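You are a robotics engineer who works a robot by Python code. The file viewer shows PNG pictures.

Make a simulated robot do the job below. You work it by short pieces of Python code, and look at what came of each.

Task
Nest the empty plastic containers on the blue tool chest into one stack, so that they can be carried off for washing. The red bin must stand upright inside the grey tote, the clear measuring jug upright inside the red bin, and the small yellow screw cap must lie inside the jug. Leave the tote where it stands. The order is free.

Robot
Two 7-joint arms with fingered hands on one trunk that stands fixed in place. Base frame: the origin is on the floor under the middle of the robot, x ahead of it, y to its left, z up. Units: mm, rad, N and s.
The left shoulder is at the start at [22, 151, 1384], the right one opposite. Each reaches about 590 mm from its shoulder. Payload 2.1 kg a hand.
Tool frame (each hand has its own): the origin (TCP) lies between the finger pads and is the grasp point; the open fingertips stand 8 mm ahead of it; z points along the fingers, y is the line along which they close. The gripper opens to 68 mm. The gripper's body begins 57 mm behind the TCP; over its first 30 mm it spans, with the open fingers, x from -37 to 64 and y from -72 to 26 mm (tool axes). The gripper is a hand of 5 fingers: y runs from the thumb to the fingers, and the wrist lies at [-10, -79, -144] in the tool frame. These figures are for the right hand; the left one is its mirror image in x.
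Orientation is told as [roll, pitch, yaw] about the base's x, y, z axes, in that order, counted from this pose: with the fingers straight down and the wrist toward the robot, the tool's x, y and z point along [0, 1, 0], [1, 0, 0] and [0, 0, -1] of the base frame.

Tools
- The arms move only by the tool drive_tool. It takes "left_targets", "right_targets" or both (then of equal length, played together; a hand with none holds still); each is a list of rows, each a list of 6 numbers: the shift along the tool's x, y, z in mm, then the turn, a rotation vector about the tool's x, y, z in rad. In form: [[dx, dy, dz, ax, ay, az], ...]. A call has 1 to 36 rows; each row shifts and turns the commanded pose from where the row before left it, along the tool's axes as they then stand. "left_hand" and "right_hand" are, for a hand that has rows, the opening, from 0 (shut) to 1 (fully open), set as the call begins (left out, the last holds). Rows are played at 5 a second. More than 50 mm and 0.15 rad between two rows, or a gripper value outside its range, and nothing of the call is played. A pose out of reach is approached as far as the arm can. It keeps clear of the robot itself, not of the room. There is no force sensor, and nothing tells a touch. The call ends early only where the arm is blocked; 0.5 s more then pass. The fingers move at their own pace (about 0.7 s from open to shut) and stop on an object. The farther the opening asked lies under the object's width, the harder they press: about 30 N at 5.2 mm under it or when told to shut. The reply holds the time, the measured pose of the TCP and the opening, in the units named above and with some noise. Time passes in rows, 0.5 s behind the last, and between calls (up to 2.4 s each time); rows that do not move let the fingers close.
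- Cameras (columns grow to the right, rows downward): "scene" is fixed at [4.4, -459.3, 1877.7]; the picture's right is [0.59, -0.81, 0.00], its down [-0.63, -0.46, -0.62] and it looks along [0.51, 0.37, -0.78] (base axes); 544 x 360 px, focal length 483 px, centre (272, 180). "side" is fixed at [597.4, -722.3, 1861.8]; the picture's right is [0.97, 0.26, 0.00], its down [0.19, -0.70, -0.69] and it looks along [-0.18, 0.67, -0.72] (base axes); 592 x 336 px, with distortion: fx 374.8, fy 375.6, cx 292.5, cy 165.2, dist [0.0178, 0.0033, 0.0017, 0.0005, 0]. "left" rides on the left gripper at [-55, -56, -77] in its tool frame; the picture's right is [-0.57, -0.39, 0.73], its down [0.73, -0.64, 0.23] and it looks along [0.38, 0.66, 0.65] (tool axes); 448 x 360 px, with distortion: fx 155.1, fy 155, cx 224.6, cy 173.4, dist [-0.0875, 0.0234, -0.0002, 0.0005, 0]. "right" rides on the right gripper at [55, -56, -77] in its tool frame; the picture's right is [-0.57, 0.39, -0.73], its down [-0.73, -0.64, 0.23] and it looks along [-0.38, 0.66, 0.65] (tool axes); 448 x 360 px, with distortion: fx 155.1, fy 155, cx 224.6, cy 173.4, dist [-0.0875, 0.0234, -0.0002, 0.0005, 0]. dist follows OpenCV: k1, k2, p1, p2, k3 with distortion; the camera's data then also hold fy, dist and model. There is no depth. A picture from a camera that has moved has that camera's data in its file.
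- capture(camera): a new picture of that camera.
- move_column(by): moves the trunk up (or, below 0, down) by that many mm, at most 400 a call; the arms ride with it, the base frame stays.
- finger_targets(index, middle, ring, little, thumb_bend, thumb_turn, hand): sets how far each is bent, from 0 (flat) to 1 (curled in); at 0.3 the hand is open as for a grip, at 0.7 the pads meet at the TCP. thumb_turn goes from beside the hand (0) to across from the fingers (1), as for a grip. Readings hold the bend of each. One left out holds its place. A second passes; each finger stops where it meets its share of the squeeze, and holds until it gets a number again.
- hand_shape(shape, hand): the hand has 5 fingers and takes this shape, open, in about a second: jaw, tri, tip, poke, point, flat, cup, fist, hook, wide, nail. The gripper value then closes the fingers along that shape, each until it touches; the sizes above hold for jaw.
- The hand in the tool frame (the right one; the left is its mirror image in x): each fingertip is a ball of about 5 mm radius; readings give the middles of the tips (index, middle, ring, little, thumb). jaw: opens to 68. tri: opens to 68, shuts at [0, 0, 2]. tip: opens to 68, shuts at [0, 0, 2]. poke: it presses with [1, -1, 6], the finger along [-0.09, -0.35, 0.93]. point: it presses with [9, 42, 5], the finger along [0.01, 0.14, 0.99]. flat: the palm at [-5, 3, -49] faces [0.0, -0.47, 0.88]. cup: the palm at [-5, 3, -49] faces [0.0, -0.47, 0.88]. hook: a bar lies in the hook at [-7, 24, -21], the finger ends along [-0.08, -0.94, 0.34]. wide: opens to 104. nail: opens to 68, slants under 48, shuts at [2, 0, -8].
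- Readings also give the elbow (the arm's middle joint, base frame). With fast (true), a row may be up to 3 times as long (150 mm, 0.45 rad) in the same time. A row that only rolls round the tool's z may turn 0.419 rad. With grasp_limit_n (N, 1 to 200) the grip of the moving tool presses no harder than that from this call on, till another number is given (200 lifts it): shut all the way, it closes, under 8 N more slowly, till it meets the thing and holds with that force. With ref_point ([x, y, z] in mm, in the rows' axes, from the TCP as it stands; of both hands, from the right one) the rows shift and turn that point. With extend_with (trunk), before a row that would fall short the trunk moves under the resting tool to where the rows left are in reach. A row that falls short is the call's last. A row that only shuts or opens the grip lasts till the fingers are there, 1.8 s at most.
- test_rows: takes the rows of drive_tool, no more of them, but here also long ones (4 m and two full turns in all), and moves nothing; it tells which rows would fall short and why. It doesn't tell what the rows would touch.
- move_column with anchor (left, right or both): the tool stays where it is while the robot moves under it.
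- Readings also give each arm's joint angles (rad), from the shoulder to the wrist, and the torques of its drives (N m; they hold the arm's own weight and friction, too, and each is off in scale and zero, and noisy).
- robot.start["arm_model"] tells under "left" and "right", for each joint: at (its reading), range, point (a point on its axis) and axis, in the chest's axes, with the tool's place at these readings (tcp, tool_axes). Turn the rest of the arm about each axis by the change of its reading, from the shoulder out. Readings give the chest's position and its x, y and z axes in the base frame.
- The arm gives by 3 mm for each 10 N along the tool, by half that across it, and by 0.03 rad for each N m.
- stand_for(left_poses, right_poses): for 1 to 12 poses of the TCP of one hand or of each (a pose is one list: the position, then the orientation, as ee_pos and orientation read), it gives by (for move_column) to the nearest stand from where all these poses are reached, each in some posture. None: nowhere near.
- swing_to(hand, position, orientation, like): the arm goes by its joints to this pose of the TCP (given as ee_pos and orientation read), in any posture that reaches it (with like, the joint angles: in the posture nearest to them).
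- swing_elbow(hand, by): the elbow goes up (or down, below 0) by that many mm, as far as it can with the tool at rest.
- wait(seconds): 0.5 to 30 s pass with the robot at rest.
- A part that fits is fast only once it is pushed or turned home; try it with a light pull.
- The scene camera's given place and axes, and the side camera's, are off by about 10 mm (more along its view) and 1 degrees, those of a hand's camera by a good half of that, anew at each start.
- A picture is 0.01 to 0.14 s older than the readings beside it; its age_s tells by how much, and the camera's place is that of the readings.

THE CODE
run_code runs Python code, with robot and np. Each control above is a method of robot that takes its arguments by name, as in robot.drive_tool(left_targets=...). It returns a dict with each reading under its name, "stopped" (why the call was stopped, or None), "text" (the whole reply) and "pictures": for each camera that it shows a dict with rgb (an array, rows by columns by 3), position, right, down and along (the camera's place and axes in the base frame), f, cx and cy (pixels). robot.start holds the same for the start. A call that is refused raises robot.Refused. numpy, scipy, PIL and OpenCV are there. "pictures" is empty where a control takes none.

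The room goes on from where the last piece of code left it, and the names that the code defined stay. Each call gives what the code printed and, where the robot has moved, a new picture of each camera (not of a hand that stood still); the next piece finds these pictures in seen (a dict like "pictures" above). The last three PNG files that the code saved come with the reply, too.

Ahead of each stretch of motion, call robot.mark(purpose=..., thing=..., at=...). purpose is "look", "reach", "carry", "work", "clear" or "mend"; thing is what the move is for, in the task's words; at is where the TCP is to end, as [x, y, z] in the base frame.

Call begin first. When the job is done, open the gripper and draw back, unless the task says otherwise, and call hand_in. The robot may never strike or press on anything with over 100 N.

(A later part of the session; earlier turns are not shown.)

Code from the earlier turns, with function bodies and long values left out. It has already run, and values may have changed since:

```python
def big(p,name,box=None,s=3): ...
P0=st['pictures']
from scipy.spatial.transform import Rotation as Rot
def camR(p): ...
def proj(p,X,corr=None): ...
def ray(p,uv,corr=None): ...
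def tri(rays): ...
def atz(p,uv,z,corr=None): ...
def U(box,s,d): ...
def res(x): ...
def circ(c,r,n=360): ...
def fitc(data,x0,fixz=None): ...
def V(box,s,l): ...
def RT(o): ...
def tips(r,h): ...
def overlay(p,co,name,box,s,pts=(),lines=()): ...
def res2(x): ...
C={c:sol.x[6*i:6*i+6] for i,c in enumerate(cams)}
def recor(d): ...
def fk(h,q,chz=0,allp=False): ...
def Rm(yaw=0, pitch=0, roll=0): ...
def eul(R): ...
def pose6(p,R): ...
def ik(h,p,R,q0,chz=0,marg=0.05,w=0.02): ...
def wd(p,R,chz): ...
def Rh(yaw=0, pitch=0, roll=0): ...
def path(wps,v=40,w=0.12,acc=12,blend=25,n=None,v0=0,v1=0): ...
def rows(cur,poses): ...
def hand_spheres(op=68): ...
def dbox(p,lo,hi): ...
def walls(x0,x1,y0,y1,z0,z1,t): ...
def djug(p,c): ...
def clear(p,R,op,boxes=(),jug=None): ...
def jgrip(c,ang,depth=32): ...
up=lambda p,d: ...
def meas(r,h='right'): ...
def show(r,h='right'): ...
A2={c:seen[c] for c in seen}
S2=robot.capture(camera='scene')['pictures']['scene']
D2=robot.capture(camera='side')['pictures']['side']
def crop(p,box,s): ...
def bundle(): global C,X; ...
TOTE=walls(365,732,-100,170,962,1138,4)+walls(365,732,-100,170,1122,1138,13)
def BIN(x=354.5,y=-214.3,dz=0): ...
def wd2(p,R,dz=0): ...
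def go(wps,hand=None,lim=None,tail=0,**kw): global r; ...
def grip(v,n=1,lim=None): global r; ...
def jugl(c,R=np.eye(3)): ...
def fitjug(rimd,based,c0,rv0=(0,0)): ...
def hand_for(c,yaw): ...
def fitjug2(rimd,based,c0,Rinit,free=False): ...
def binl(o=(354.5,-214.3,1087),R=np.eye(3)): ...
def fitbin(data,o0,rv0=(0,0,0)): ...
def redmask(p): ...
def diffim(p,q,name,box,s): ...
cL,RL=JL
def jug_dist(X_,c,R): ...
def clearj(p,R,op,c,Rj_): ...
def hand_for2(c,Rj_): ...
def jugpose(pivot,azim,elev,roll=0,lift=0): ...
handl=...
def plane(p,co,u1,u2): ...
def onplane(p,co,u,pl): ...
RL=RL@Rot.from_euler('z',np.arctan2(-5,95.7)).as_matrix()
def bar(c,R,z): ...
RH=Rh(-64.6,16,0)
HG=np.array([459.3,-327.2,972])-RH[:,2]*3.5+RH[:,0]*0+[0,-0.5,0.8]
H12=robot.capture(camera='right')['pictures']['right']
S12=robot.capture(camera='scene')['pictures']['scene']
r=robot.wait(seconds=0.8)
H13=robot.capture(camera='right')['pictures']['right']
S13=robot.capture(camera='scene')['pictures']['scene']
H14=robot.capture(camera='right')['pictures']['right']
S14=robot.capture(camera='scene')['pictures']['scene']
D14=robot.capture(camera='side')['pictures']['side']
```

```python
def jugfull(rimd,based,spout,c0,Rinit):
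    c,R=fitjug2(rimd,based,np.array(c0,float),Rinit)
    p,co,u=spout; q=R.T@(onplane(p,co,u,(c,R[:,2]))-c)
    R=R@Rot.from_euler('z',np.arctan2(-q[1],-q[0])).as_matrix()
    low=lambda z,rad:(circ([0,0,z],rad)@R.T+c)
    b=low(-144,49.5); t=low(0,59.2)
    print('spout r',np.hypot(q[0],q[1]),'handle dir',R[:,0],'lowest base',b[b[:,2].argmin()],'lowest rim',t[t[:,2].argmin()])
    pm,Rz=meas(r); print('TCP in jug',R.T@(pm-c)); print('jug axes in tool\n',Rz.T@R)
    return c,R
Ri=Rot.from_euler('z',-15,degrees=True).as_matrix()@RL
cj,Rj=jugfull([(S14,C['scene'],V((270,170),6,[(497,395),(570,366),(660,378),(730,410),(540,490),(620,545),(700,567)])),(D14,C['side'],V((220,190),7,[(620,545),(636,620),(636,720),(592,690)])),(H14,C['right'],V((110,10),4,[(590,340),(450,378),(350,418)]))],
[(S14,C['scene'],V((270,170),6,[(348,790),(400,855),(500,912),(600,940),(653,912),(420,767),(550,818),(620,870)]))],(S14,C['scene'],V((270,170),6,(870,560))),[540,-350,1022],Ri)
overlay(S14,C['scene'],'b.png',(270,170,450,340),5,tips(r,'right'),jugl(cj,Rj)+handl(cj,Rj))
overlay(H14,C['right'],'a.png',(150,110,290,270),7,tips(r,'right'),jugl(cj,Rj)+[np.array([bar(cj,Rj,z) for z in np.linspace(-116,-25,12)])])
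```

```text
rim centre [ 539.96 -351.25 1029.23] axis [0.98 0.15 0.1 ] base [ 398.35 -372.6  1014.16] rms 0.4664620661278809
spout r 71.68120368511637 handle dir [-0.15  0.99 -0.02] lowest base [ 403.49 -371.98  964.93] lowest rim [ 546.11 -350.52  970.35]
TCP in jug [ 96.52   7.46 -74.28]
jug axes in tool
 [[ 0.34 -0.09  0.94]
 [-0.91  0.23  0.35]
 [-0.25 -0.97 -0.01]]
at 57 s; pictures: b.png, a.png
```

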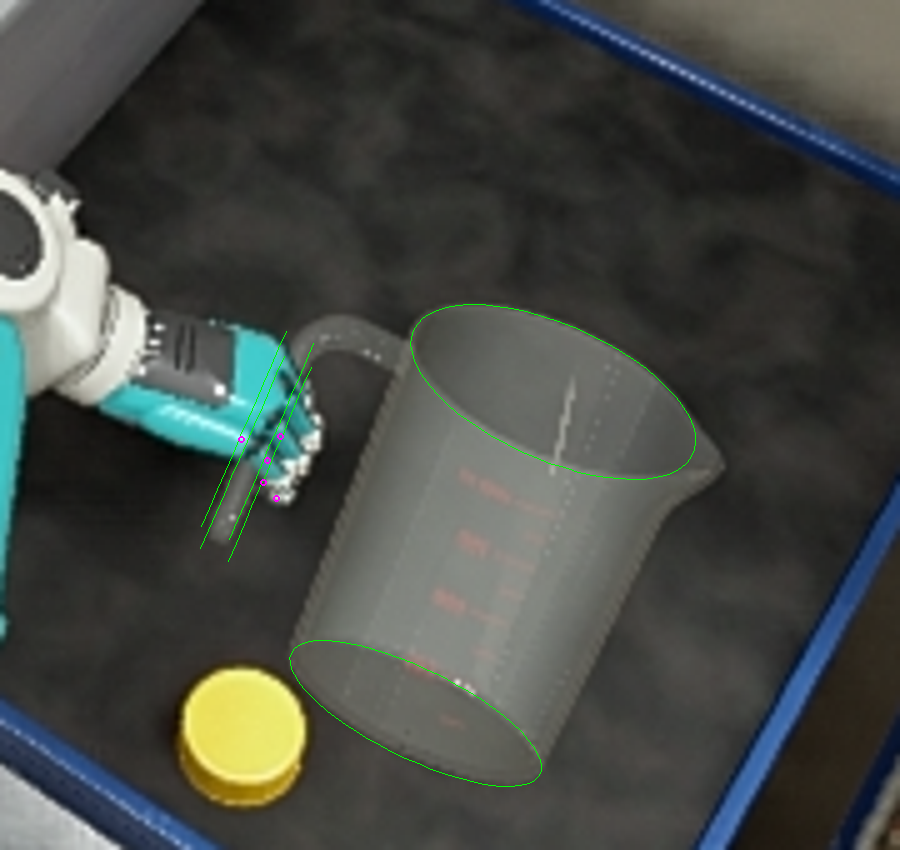

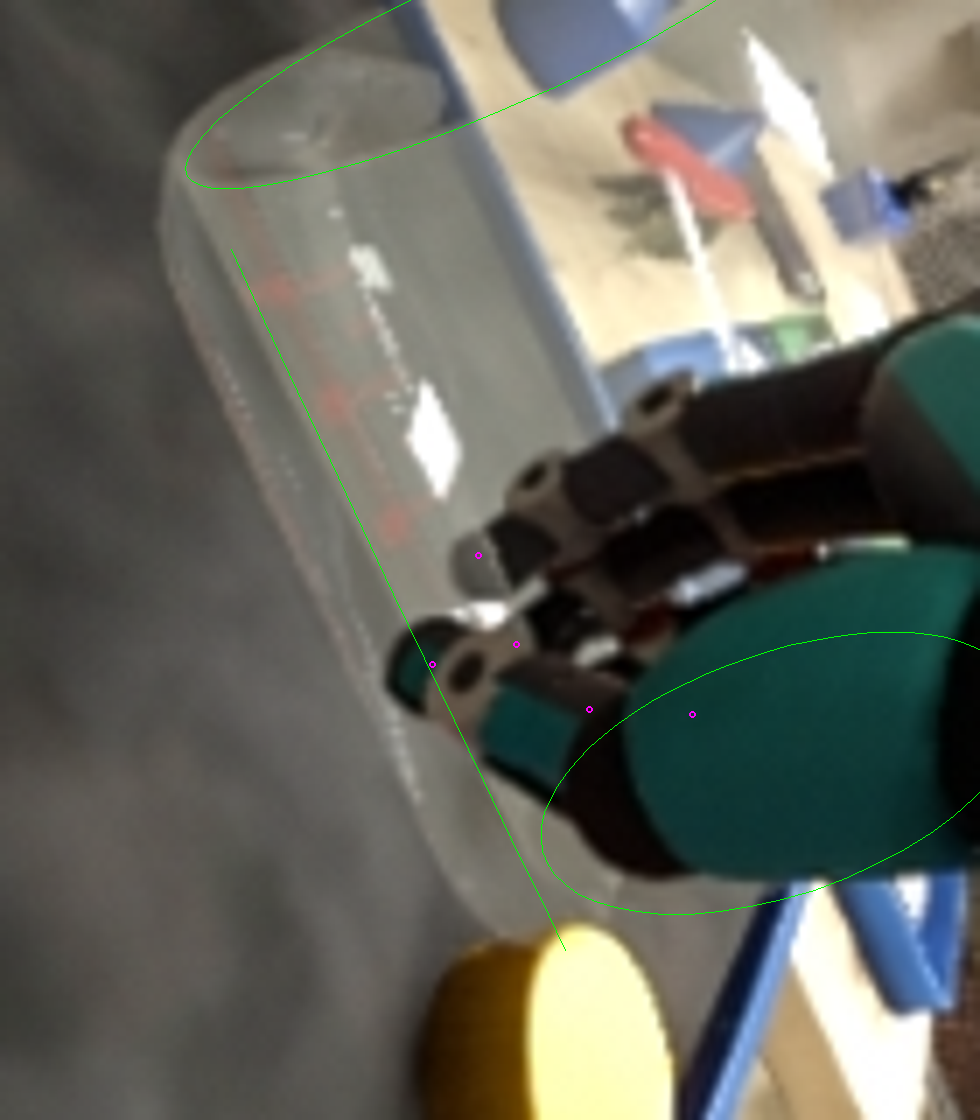

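```python
r=robot.finger_targets(index=0.82,middle=0.72,thumb_bend=0.85,hand='right'); show(r)
H15=robot.capture(camera='right')['pictures']['right'];S15=robot.capture(camera='scene')['pictures']['scene'];D15=robot.capture(camera='side')['pictures']['side']
overlay(H15,C['right'],'a.png',(110,10,350,310),4,tips(r,'right'),jugl(cj,Rj));big(S15,'b.png',(270,170,450,340),6);big(D15,'c.png',(220,190,360,320),7)
print('drawer',tri([ray(P0['scene'],V((90,30),3,(105,628)),C['scene']),ray(P0['left'],V((208,40),5,(605,1187)),C['left']),ray(A2['left'],V((228,0),5,(900,1060)),C['left'])]))
```

```text
t 58.2 stopped None pos [451.8, -266.8, 1027.7] ori [ -0.17 -16.33 -61.76] open 0.0
 cmd [ 452. -268. 1026.] [  0. -16. -62.] q [1.004, 0.557, -1.042, 1.19, 0.108, -1.564, 1.607] elbow [196.7, -247.3, 1161.5] chest [11.9, 0.6, 1263.6]
 tips [[5.6, 2.8, -2.5], [-6.2, 0.5, -0.1], [-18.2, 5.7, -1.2], [-28.6, 12.6, -7.4], [4.4, -11.9, 3.0]] bend [0.73, 0.73, 0.68, 0.62, 0.69, 0.98] tau [6.19, 0.94, 1.59, 1.09, -0.32, -0.08, 0.01]
drawer [286.35 141.33 925.52]
at 58 s; pictures: scene, side, a.png, b.png, c.png
```

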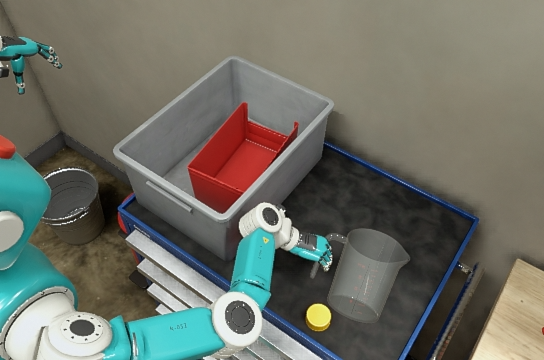

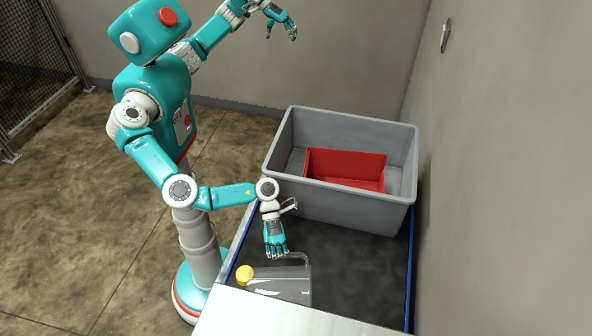

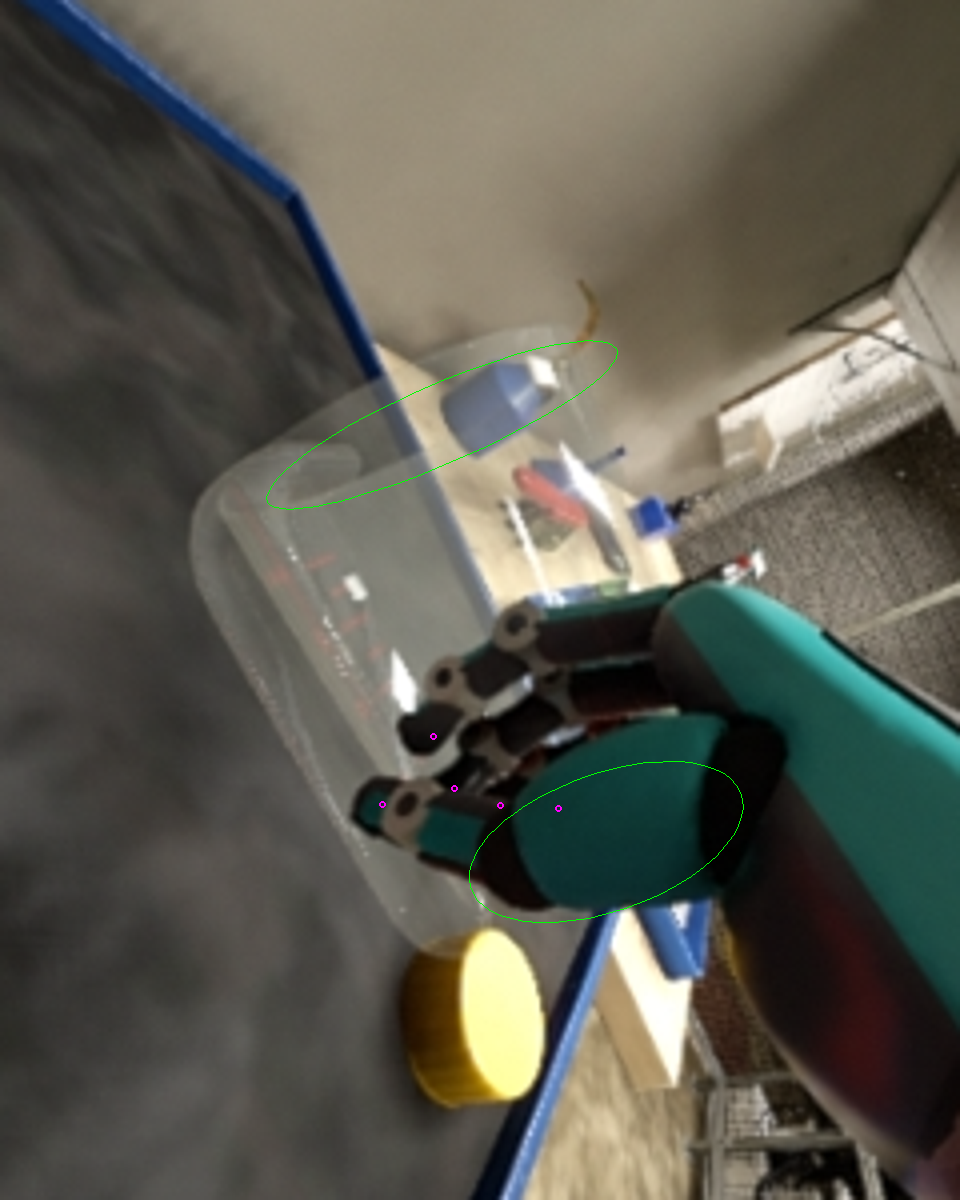

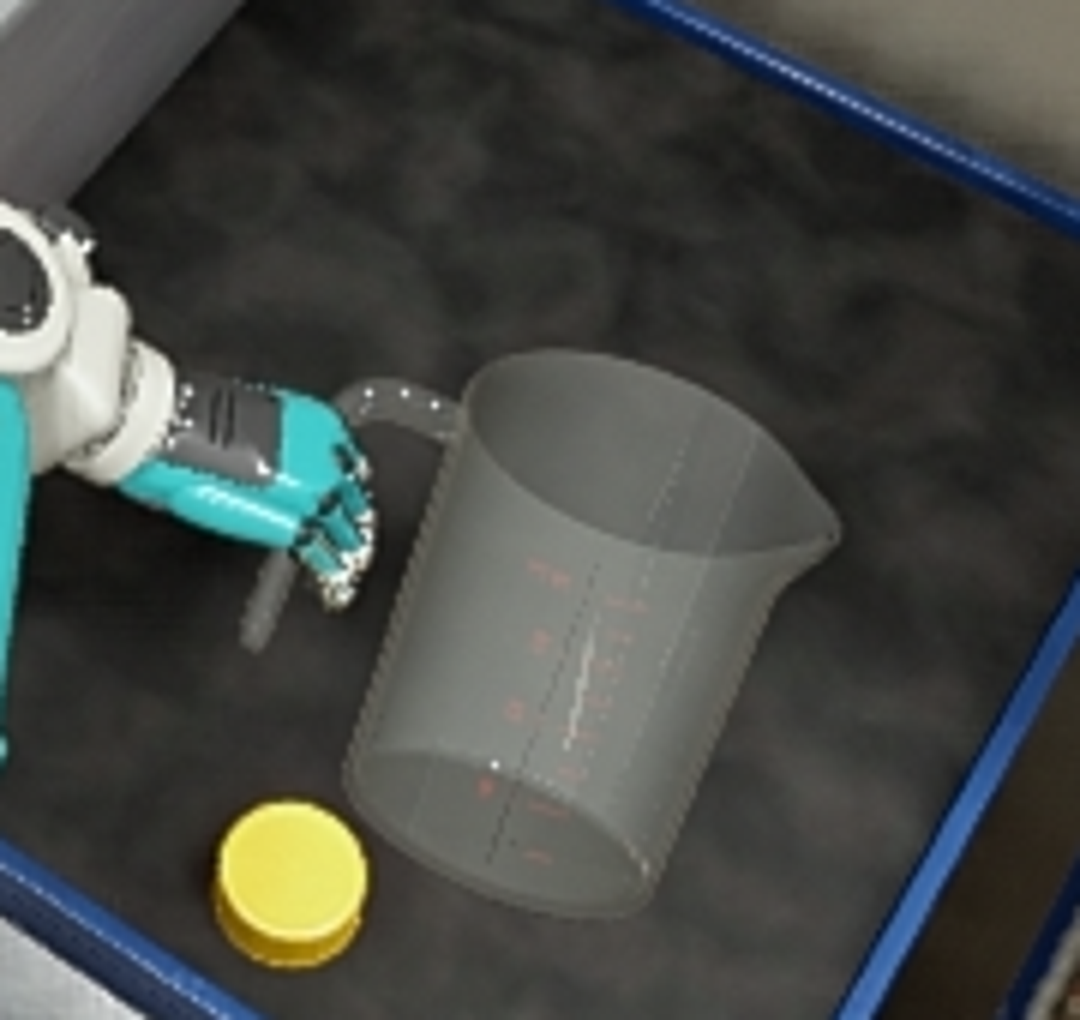

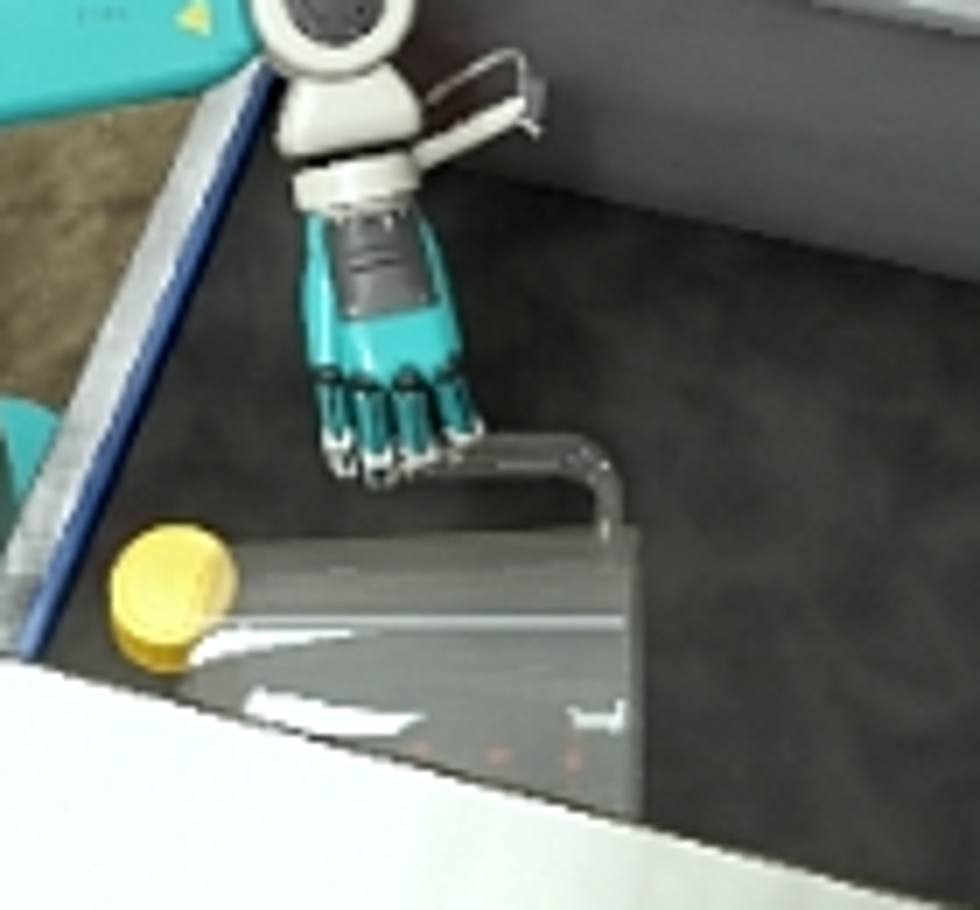

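```python
r=robot.wait(seconds=0.5); show(r)
H15=robot.capture(camera='right')['pictures']['right'];S15=robot.capture(camera='scene')['pictures']['scene'];D15=robot.capture(camera='side')['pictures']['side']
overlay(H15,C['right'],'a.png',(150,110,290,270),7,tips(r,'right'));big(S15,'b.png',(270,170,450,340),6);big(D15,'c.png',(220,190,360,320),7)
```

```text
t 58.7 stopped None pos [451.9, -267.0, 1027.3] ori [ -0.06 -16.56 -61.88] open 0.0
 cmd [ 452. -268. 1026.] [  0. -16. -62.] q [1.004, 0.555, -1.044, 1.187, 0.108, -1.56, 1.607] elbow [199.4, -248.0, 1163.1] chest [11.6, 0.8, 1263.6]
 tips [[3.5, 1.6, -2.7], [-7.9, 5.3, -0.2], [-18.2, 5.7, -1.2], [-28.6, 12.6, -7.4], [4.5, -9.8, 3.5]] bend [0.74, 0.71, 0.68, 0.62, 0.66, 0.99] tau [5.74, 0.65, 1.61, 0.97, -0.39, 0.06, 0.03]
at 59 s; pictures: scene, side, a.png, b.png, c.png
```

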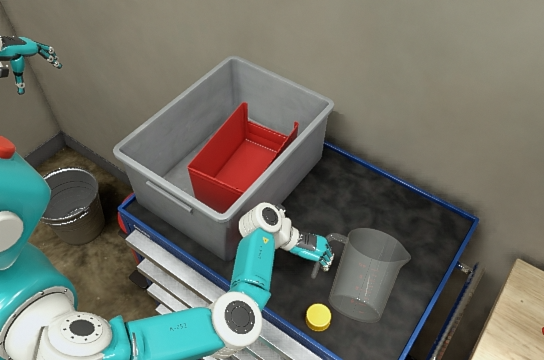

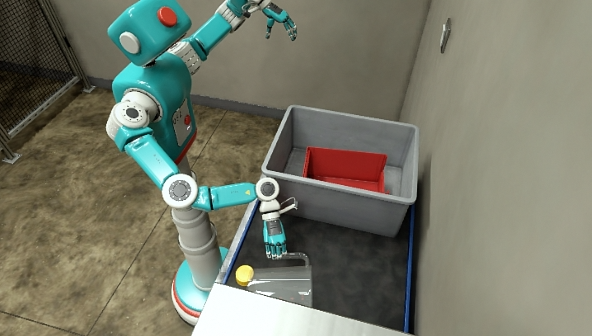

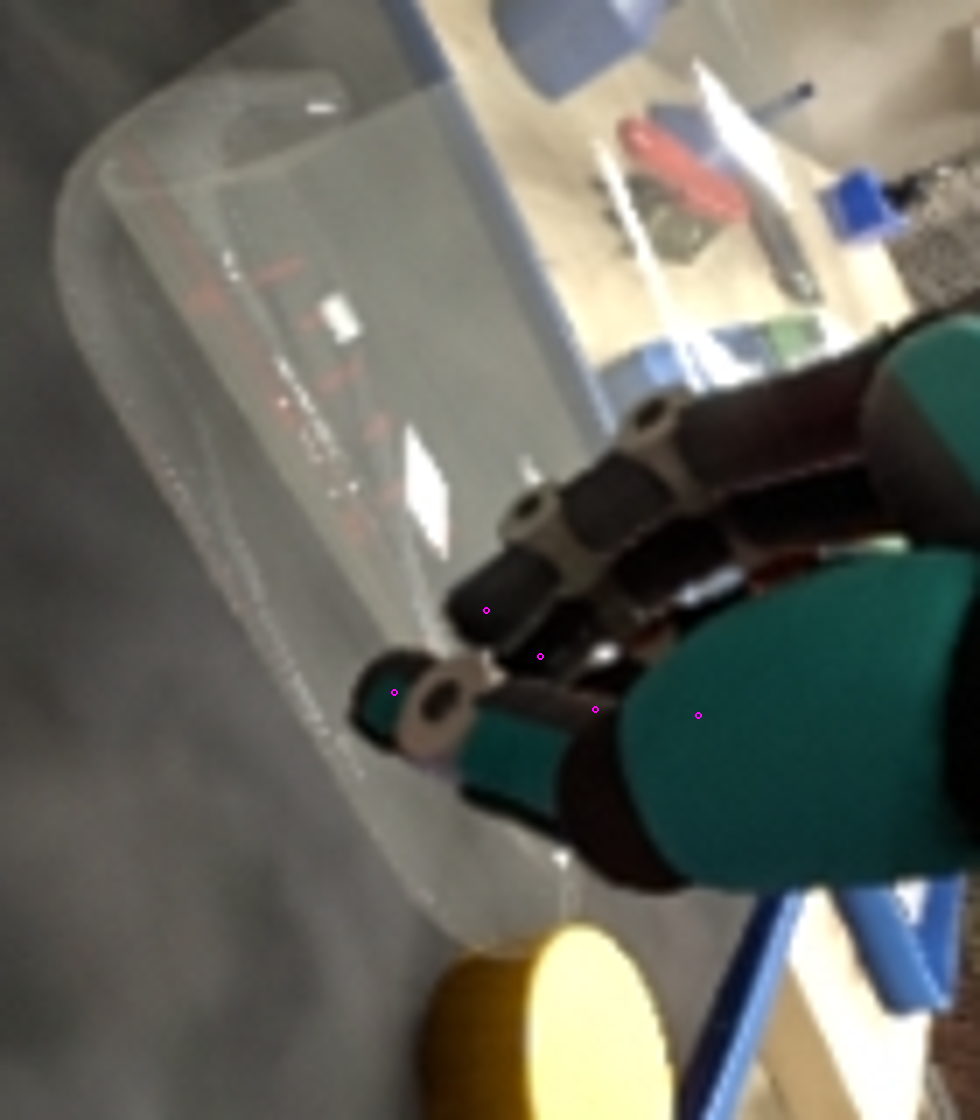

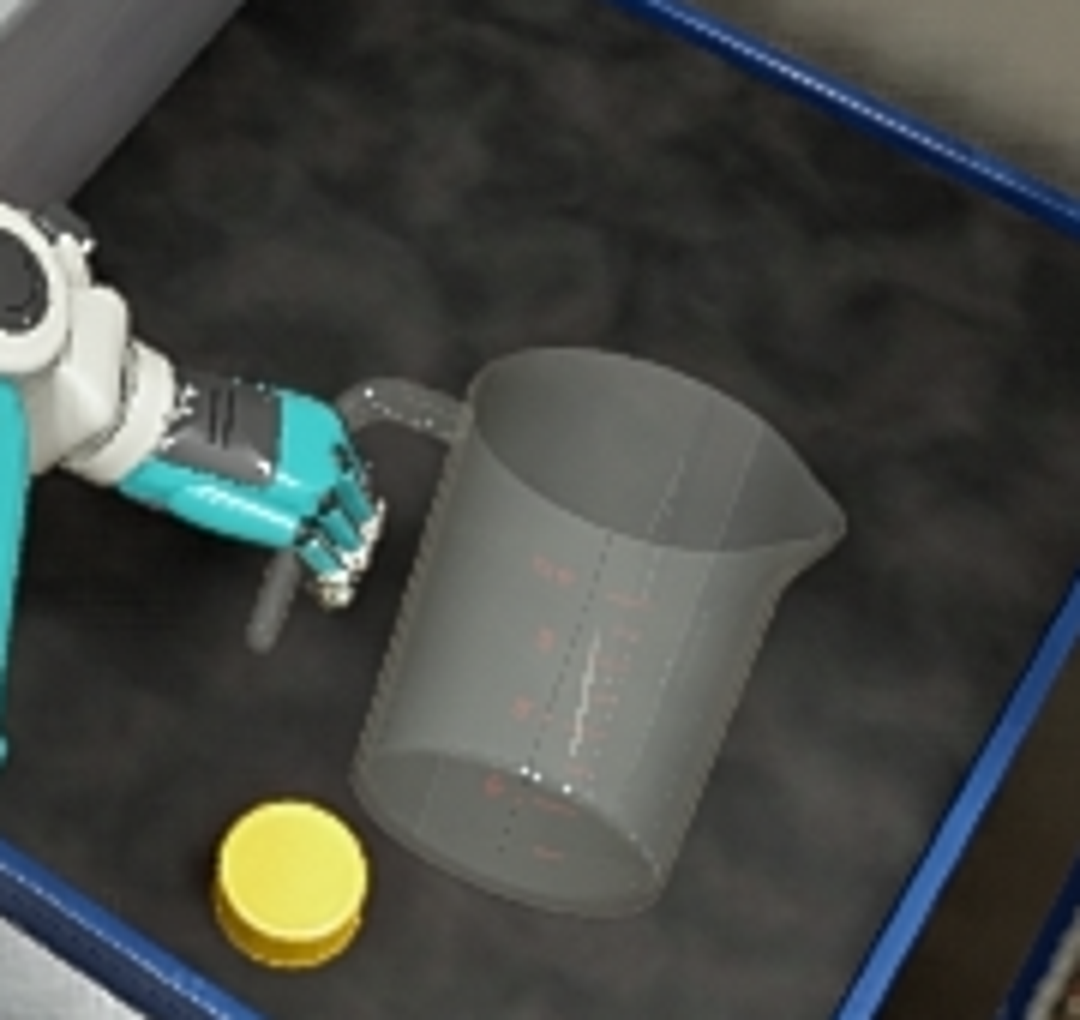

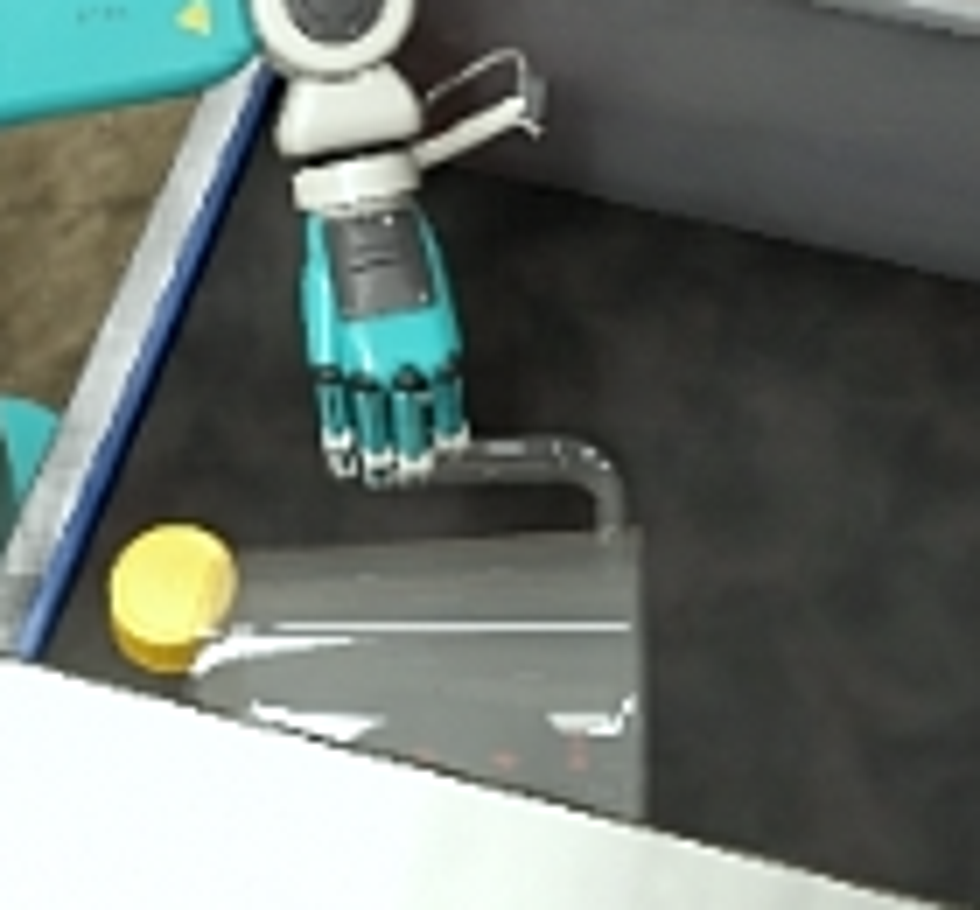

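```python
cj,Rj=jugfull([(S15,C['scene'],V((270,170),6,[(472,385),(560,347),(650,362),(720,395),(520,478),(600,527),(690,550)])),(D15,C['side'],V((220,190),7,[(638,527),(642,620),(646,720)])),(H15,C['right'],V((150,110),7,[(200,55),(300,150),(430,92),(140,195)]))],
[(S15,C['scene'],V((270,170),6,[(352,785),(410,850),(500,895),(610,917),(662,890),(440,748),(535,775),(625,835)]))],(S15,C['scene'],V((270,170),6,(846,527))),cj,Rj)
pm,Rz=meas(r)
for z in(-100,-70,-40): print('bar in tool',Rz.T@(bar(cj,Rj,z)-pm))
for x in (4,-7,-18,-28):
    row=[]
    for z in (15,5,-5,-20,-35,-50):
        ys=np.arange(10,90,.5); d=[jug_dist(pm+Rz@[x,y,z],cj,Rj) for y in ys]; row.append(float(ys[np.argmax(np.array(d)<=0.01)]))
    print('body y at x',x,row)
overlay(H15,C['right'],'a.png',(150,110,290,270),7,tips(r,'right'),jugl(cj,Rj)+[np.array([bar(cj,Rj,z)+Rj[:,1]*d for z in np.linspace(-116,-25,12)]) for d in(-10,0,10)])
```

```text
rim centre [ 546.98 -340.04 1021.26] axis [0.98 0.21 0.06] base [ 406.41 -369.99 1012.4 ] rms 0.4440261074628949
spout r 71.5332453479238 handle dir [-0.21  0.98 -0.03] lowest base [ 409.37 -369.3   963.  ] lowest rim [ 550.53 -339.23  962.17]
TCP in jug [ 90.89  13.51 -77.26]
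jug axes in tool
 [[ 0.28 -0.05  0.96]
 [-0.93  0.24  0.28]
 [-0.25 -0.97  0.02]]
bar in tool [-20.13 -12.95  11.8 ]
bar in tool [ 9.02 -5.72 12.04]
bar in tool [38.16  1.51 12.27]
body y at x 4 [36.5, 42.0, 51.0, 10.0, 10.0, 10.0]
body y at x -7 [34.0, 39.5, 48.5, 10.0, 10.0, 10.0]
body y at x -18 [32.0, 37.5, 46.5, 10.0, 10.0, 10.0]
body y at x -28 [29.5, 35.0, 44.5, 10.0, 10.0, 10.0]
at 59 s; pictures: a.png
```

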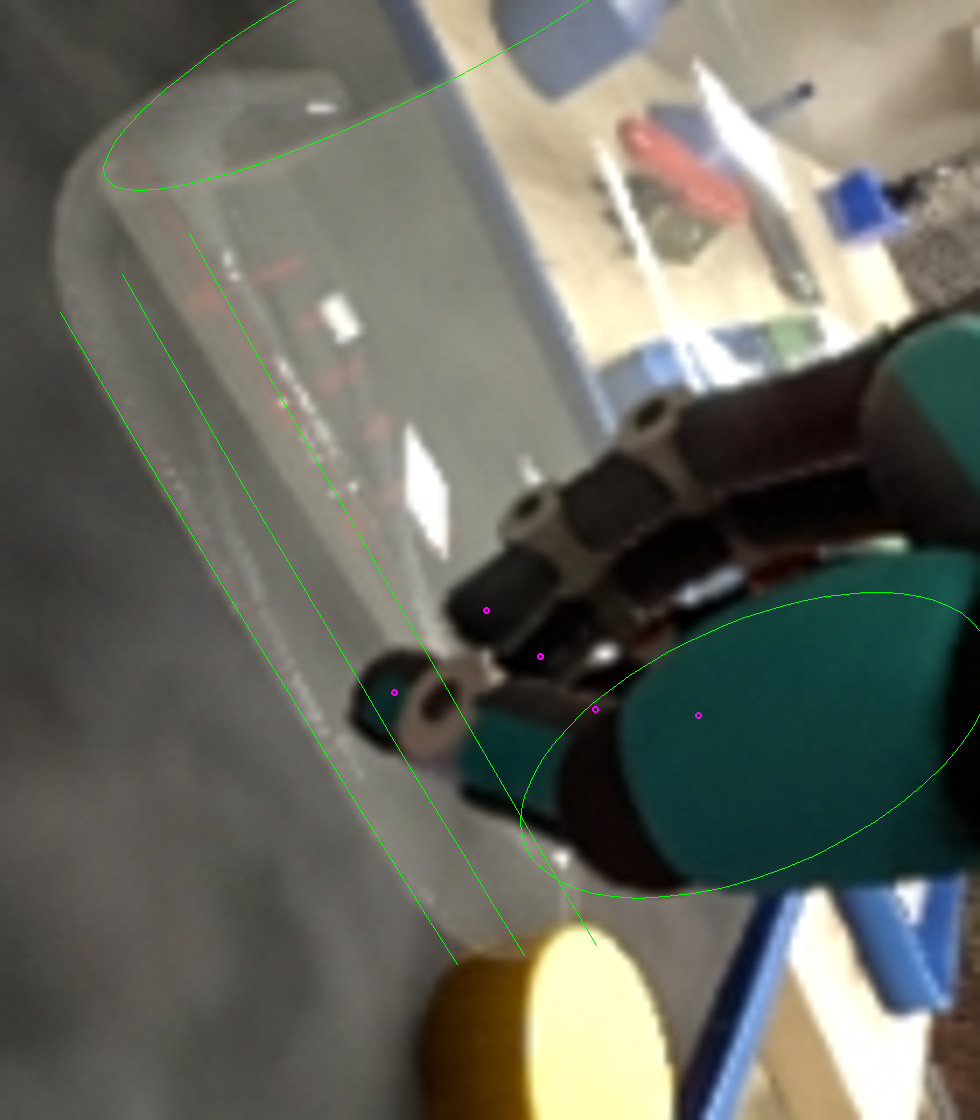

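```python
robot.mark(purpose='mend',thing='clear measuring jug',at=[448,-250,972])
RH=Rh(-74,9,-4)
print(wd2([448,-250,972],RH),clear([448,-250,984],RH,30,TOTE))
go([([449,-253,987],RH)],v=14,w=0.07,acc=5)
r=robot.finger_targets(index=0.55,middle=0.55,ring=0.55,little=0.55,thumb_bend=0.52,hand='right'); show(r)
H16=robot.capture(camera='right')['pictures']['right'];S16=robot.capture(camera='scene')['pictures']['scene'];D16=robot.capture(camera='side')['pictures']['side']
overlay(H16,C['right'],'a.png',(120,20,340,320),4,tips(r,'right'));big(S16,'b.png',(270,170,450,340),6);big(D16,'c.png',(220,190,360,320),7)
```

```text
426.0643193602711 {'finger': 147, 'thumb': 105, 'palm': 66, 'wriststack': 9, 'wrist': -4, 'camera': 38, 'stalk': 43}
7 rows
t 60.7 stopped None pos [451.3, -251.3, 987.6] ori [ -4.07  -9.22 -73.97] open 0.0
 cmd [ 449. -253.  987.] [ -4.  -9. -74.] q [1.101, 0.241, -1.002, 0.567, 0.141, -1.466, 1.646] elbow [224.0, -179.7, 1166.2] chest [12.2, 1.3, 1263.5]
 tips [[3.8, -3.5, -5.6], [-7.1, 2.0, 0.9], [-18.2, 5.7, -1.2], [-28.6, 12.6, -7.4], [2.0, -6.8, 1.6]] bend [0.77, 0.72, 0.68, 0.62, 0.67, 1.0] tau [4.96, 0.86, 0.75, 0.59, -0.01, -0.16, 0.01]
t 62.7 stopped None pos [447.9, -251.5, 985.9] ori [ -4.07  -9.22 -73.91] open 22.2
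 cmd [ 449. -253.  987.] [ -4.  -9. -74.] q [1.082, 0.267, -1.0, 0.628, 0.141, -1.496, 1.653] elbow [222.3, -188.2, 1168.8] chest [12.4, 0.9, 1263.5]
 tips [[3.6, 16.4, 1.9], [-6.6, 16.7, 2.8], [-18.1, 17.7, -0.6], [-28.2, 18.5, -7.8], [-0.9, -20.1, 2.1]] bend [0.56, 0.56, 0.55, 0.55, 0.52, 1.0] tau [6.68, 0.15, 0.77, 0.63, -0.27, -0.02, 0.02]
at 63 s; pictures: scene, right, side, a.png, b.png, c.png
```

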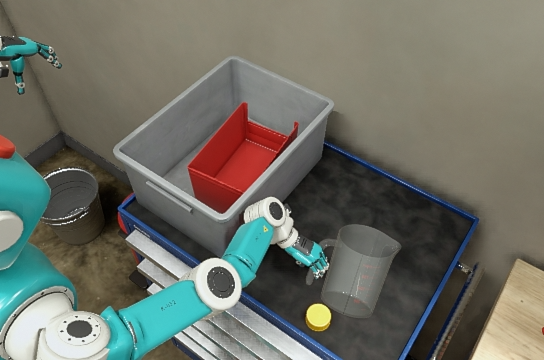

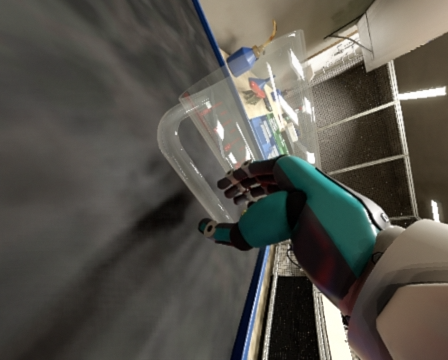

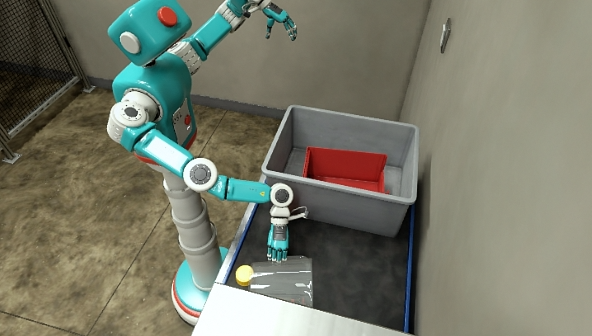

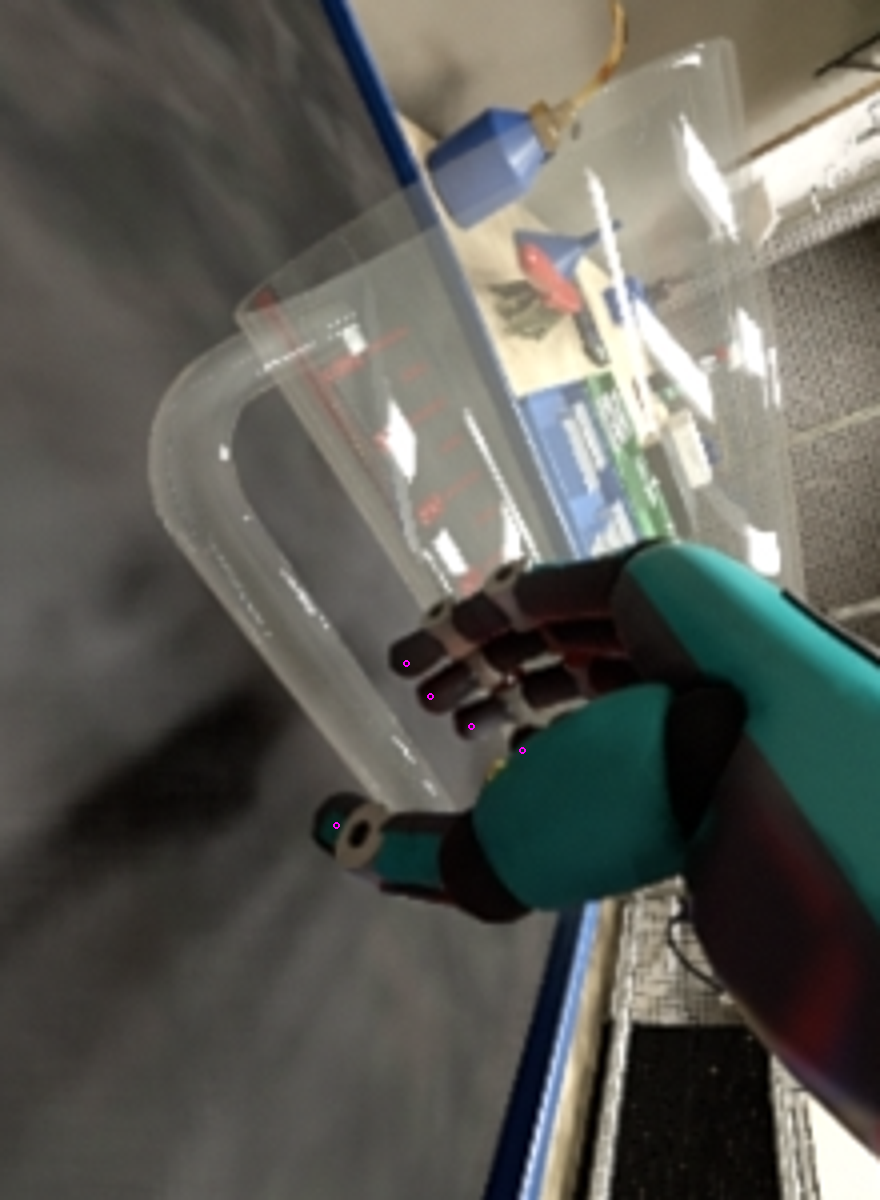

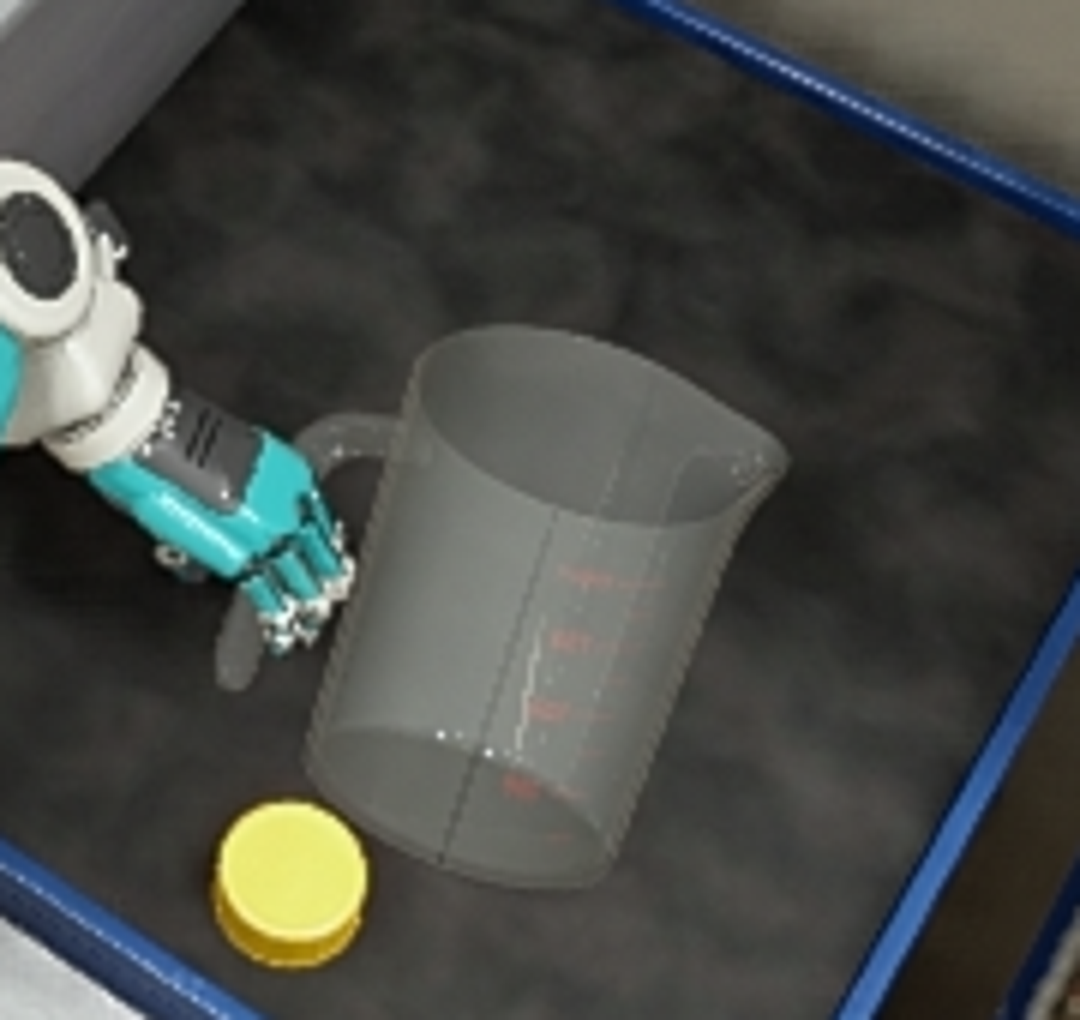

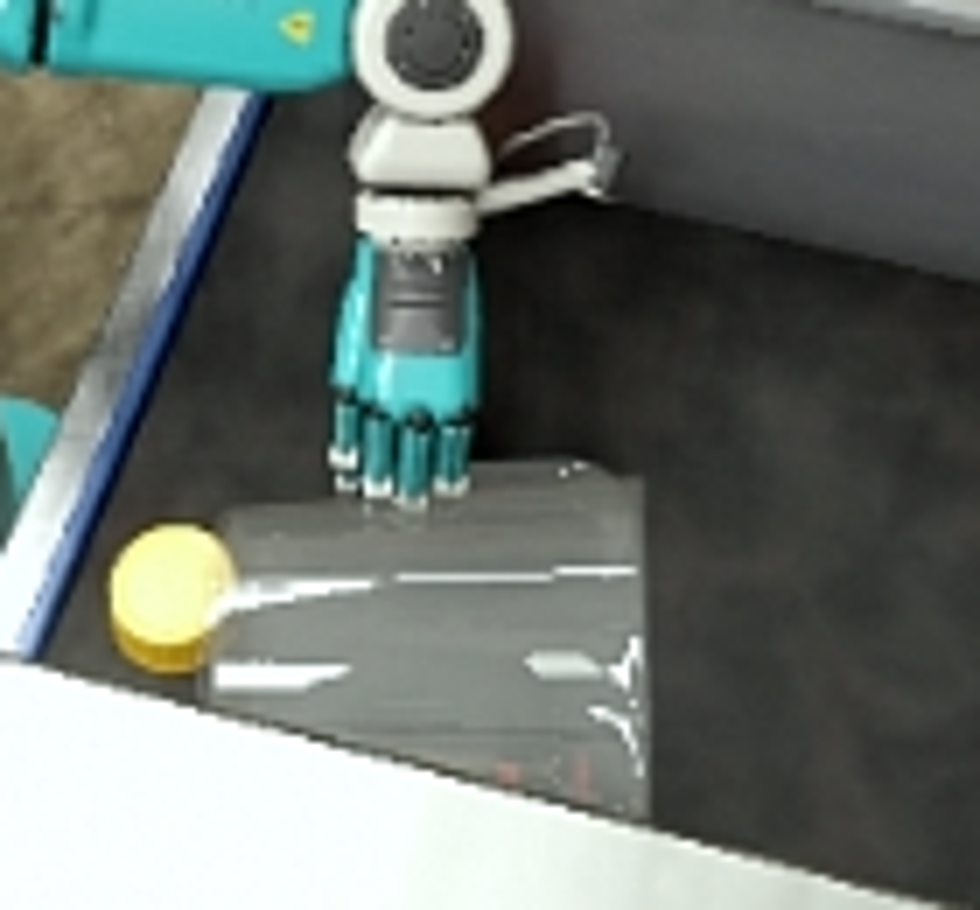

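```python
cj,Rj=jugfull([(S16,C['scene'],V((270,170),6,[(413,370),(500,324),(590,336),(460,455),(550,508),(650,527)])),(D16,C['side'],V((220,190),7,[(643,478),(647,600),(650,720)])),(H16,C['right'],V((120,20),4,[(236,315),(330,232),(340,268),(720,38),(620,78)]))],
[(S16,C['scene'],V((270,170),6,[(305,760),(360,820),(440,863),(550,889),(608,865),(380,727),(488,752),(570,800)]))],(S16,C['scene'],V((270,170),6,(790,458))),cj+[-5,25,0],Rj)
pm,Rz=meas(r)
for z in(-100,-70,-40): print('bar',bar(cj,Rj,z),'in tool',Rz.T@(bar(cj,Rj,z)-pm))
overlay(H16,C['right'],'a.png',(140,80,300,270),6,tips(r,'right'),jugl(cj,Rj)+[np.array([bar(cj,Rj,z)+Rj[:,1]*d for z in np.linspace(-116,-25,12)]) for d in(-10,0,10)])
def tote_check(S,D,name):
    A=np.abs(np.asarray(S['rgb'],float)-np.asarray(S2['rgb'],float)).mean(2); B=np.abs(np.asarray(D['rgb'],float)-np.asarray(D2['rgb'],float)).mean(2)
    im=np.clip(np.hstack([A[30:260,90:350],B[60:290,230:440]])*4,0,255); big({'rgb':np.dstack([im]*3)},name,None,3)
tote_check(S16,D16,'b.png')
```

```text
rim centre [ 545.1  -319.23 1020.2 ] axis [0.97 0.24 0.07] base [ 405.79 -354.18 1009.76] rms 0.3607214946701522
spout r 72.2688692415861 handle dir [-0.2   0.91 -0.35] lowest base [ 409.25 -353.21  960.39] lowest rim [ 549.23 -318.08  961.15]
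TCP in jug [ 93.68   4.86 -80.08]
jug axes in tool
 [[ 0.07 -0.12  0.99]
 [-0.98 -0.2   0.05]
 [ 0.19 -0.97 -0.14]]
bar [ 429.22 -257.26  979.67] in tool [-19.06  -0.65   7.58]
bar [ 457.97 -248.74  981.36] in tool [10.73 -0.59  3.75]
bar [ 486.71 -240.23  983.06] in tool [40.51 -0.53 -0.09]
at 63 s; pictures: a.png, b.png
```

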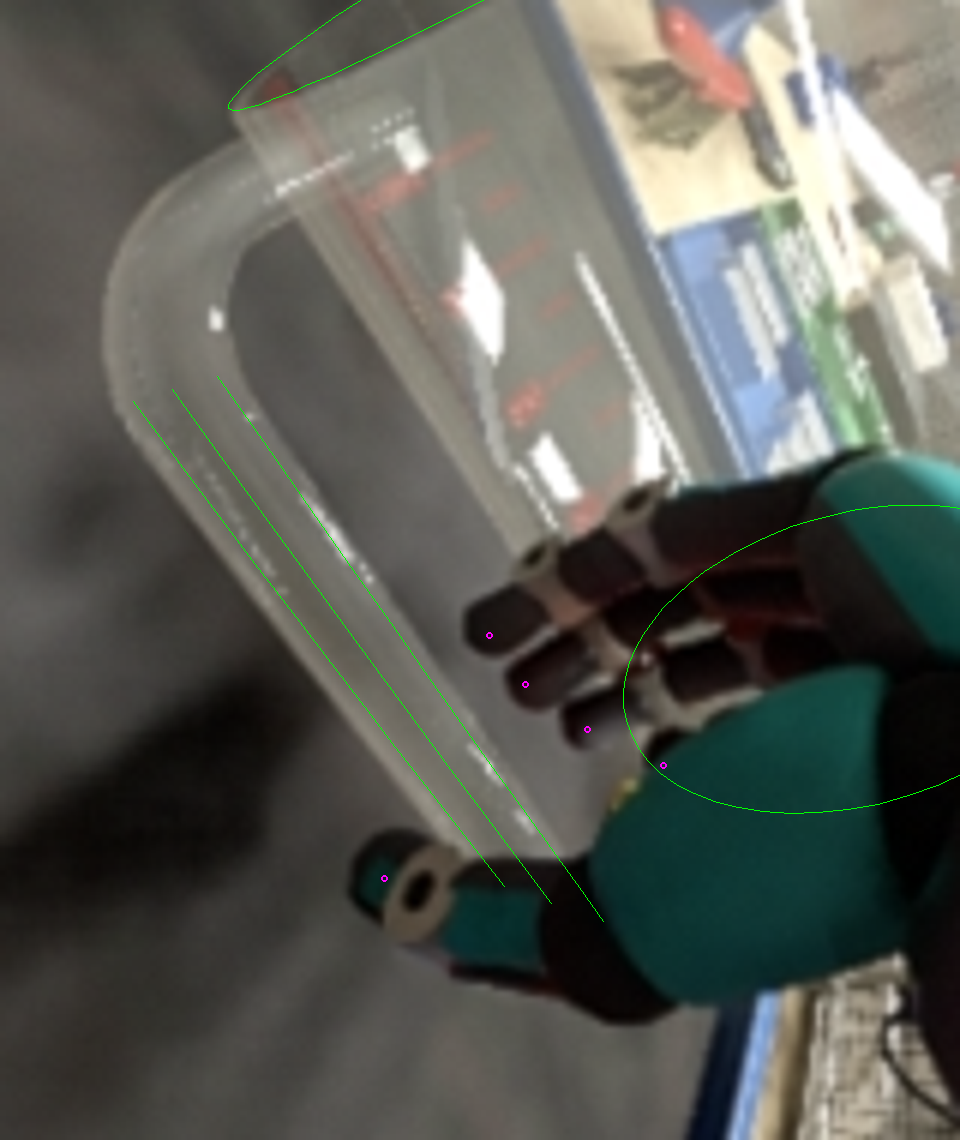

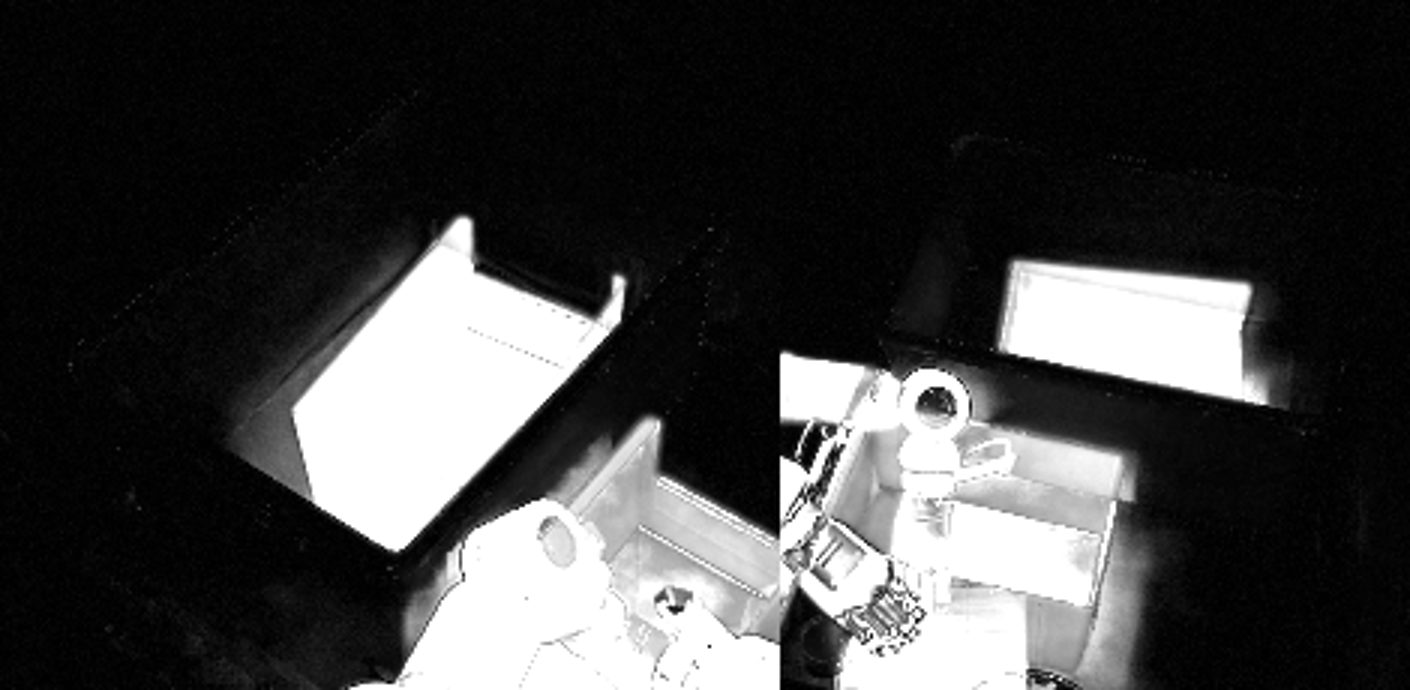

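```python
plS=plane(S16,C['scene'],V((270,170),6,(234,672)),V((270,170),6,(312,452)))
for u in [(200,440),(280,545),(370,660),(470,790)]:
    q=onplane(H16,C['right'],V((140,80),6,u),plS); print(q,'tool',Rz.T@(q-pm),'jug',Rj.T@(q-cj))
print('end',onplane(S16,C['scene'],V((270,170),6,(234,672)),plane(H16,C['right'],V((140,80),6,(200,440)),V((140,80),6,(470,790)))))
print(clearj(pm,Rz,26,cj,Rj))
for p,R in [([449,-254,972],Rh(-74,4,3)),([449,-257,972],Rh(-74,4,3)),([449,-254,973],Rh(-74,9,3))]:
    print(clearj(p,R,26,cj,Rj),wd2(p,R),clear(p,R,26,TOTE)['wrist'])
```

```text
[ 495.69 -243.57  976.87] tool [48.69  4.1   6.37] jug [ 94.42  -8.23 -32.57]
[ 480.39 -247.8   976.67] tool [32.87  3.89  7.67] jug [ 93.73  -7.47 -48.42]
[ 461.32 -253.08  976.62] tool [13.14  3.68  9.09] jug [ 92.79  -6.35 -68.15]
[ 436.08 -260.04  976.13] tool [-12.95   3.29  11.38] jug [ 91.72  -5.25 -94.29]
end [ 420.35 -264.38  975.94]
{'finger': (11, 17), 'thumb': (49, 13), 'palm': (30, 70), 'wriststack': (80, 84), 'wrist': (116, 107), 'camera': (91, 71), 'stalk': (103, 87)}
{'finger': (8, 1), 'thumb': (42, 0), 'palm': (17, 56), 'wriststack': (66, 74), 'wrist': (101, 101), 'camera': (83, 71), 'stalk': (95, 87)} 412.3733718795399 17
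{'finger': (5, 1), 'thumb': (39, 0), 'palm': (15, 56), 'wriststack': (63, 74), 'wrist': (99, 101), 'camera': (80, 71), 'stalk': (92, 87)} 412.57020317776875 20
{'finger': (10, 4), 'thumb': (46, 0), 'palm': (23, 56), 'wriststack': (72, 70), 'wrist': (109, 94), 'camera': (89, 66), 'stalk': (101, 82)} 411.70129163099205 8
at 63 s; pictures: none, as the robot has not moved
```

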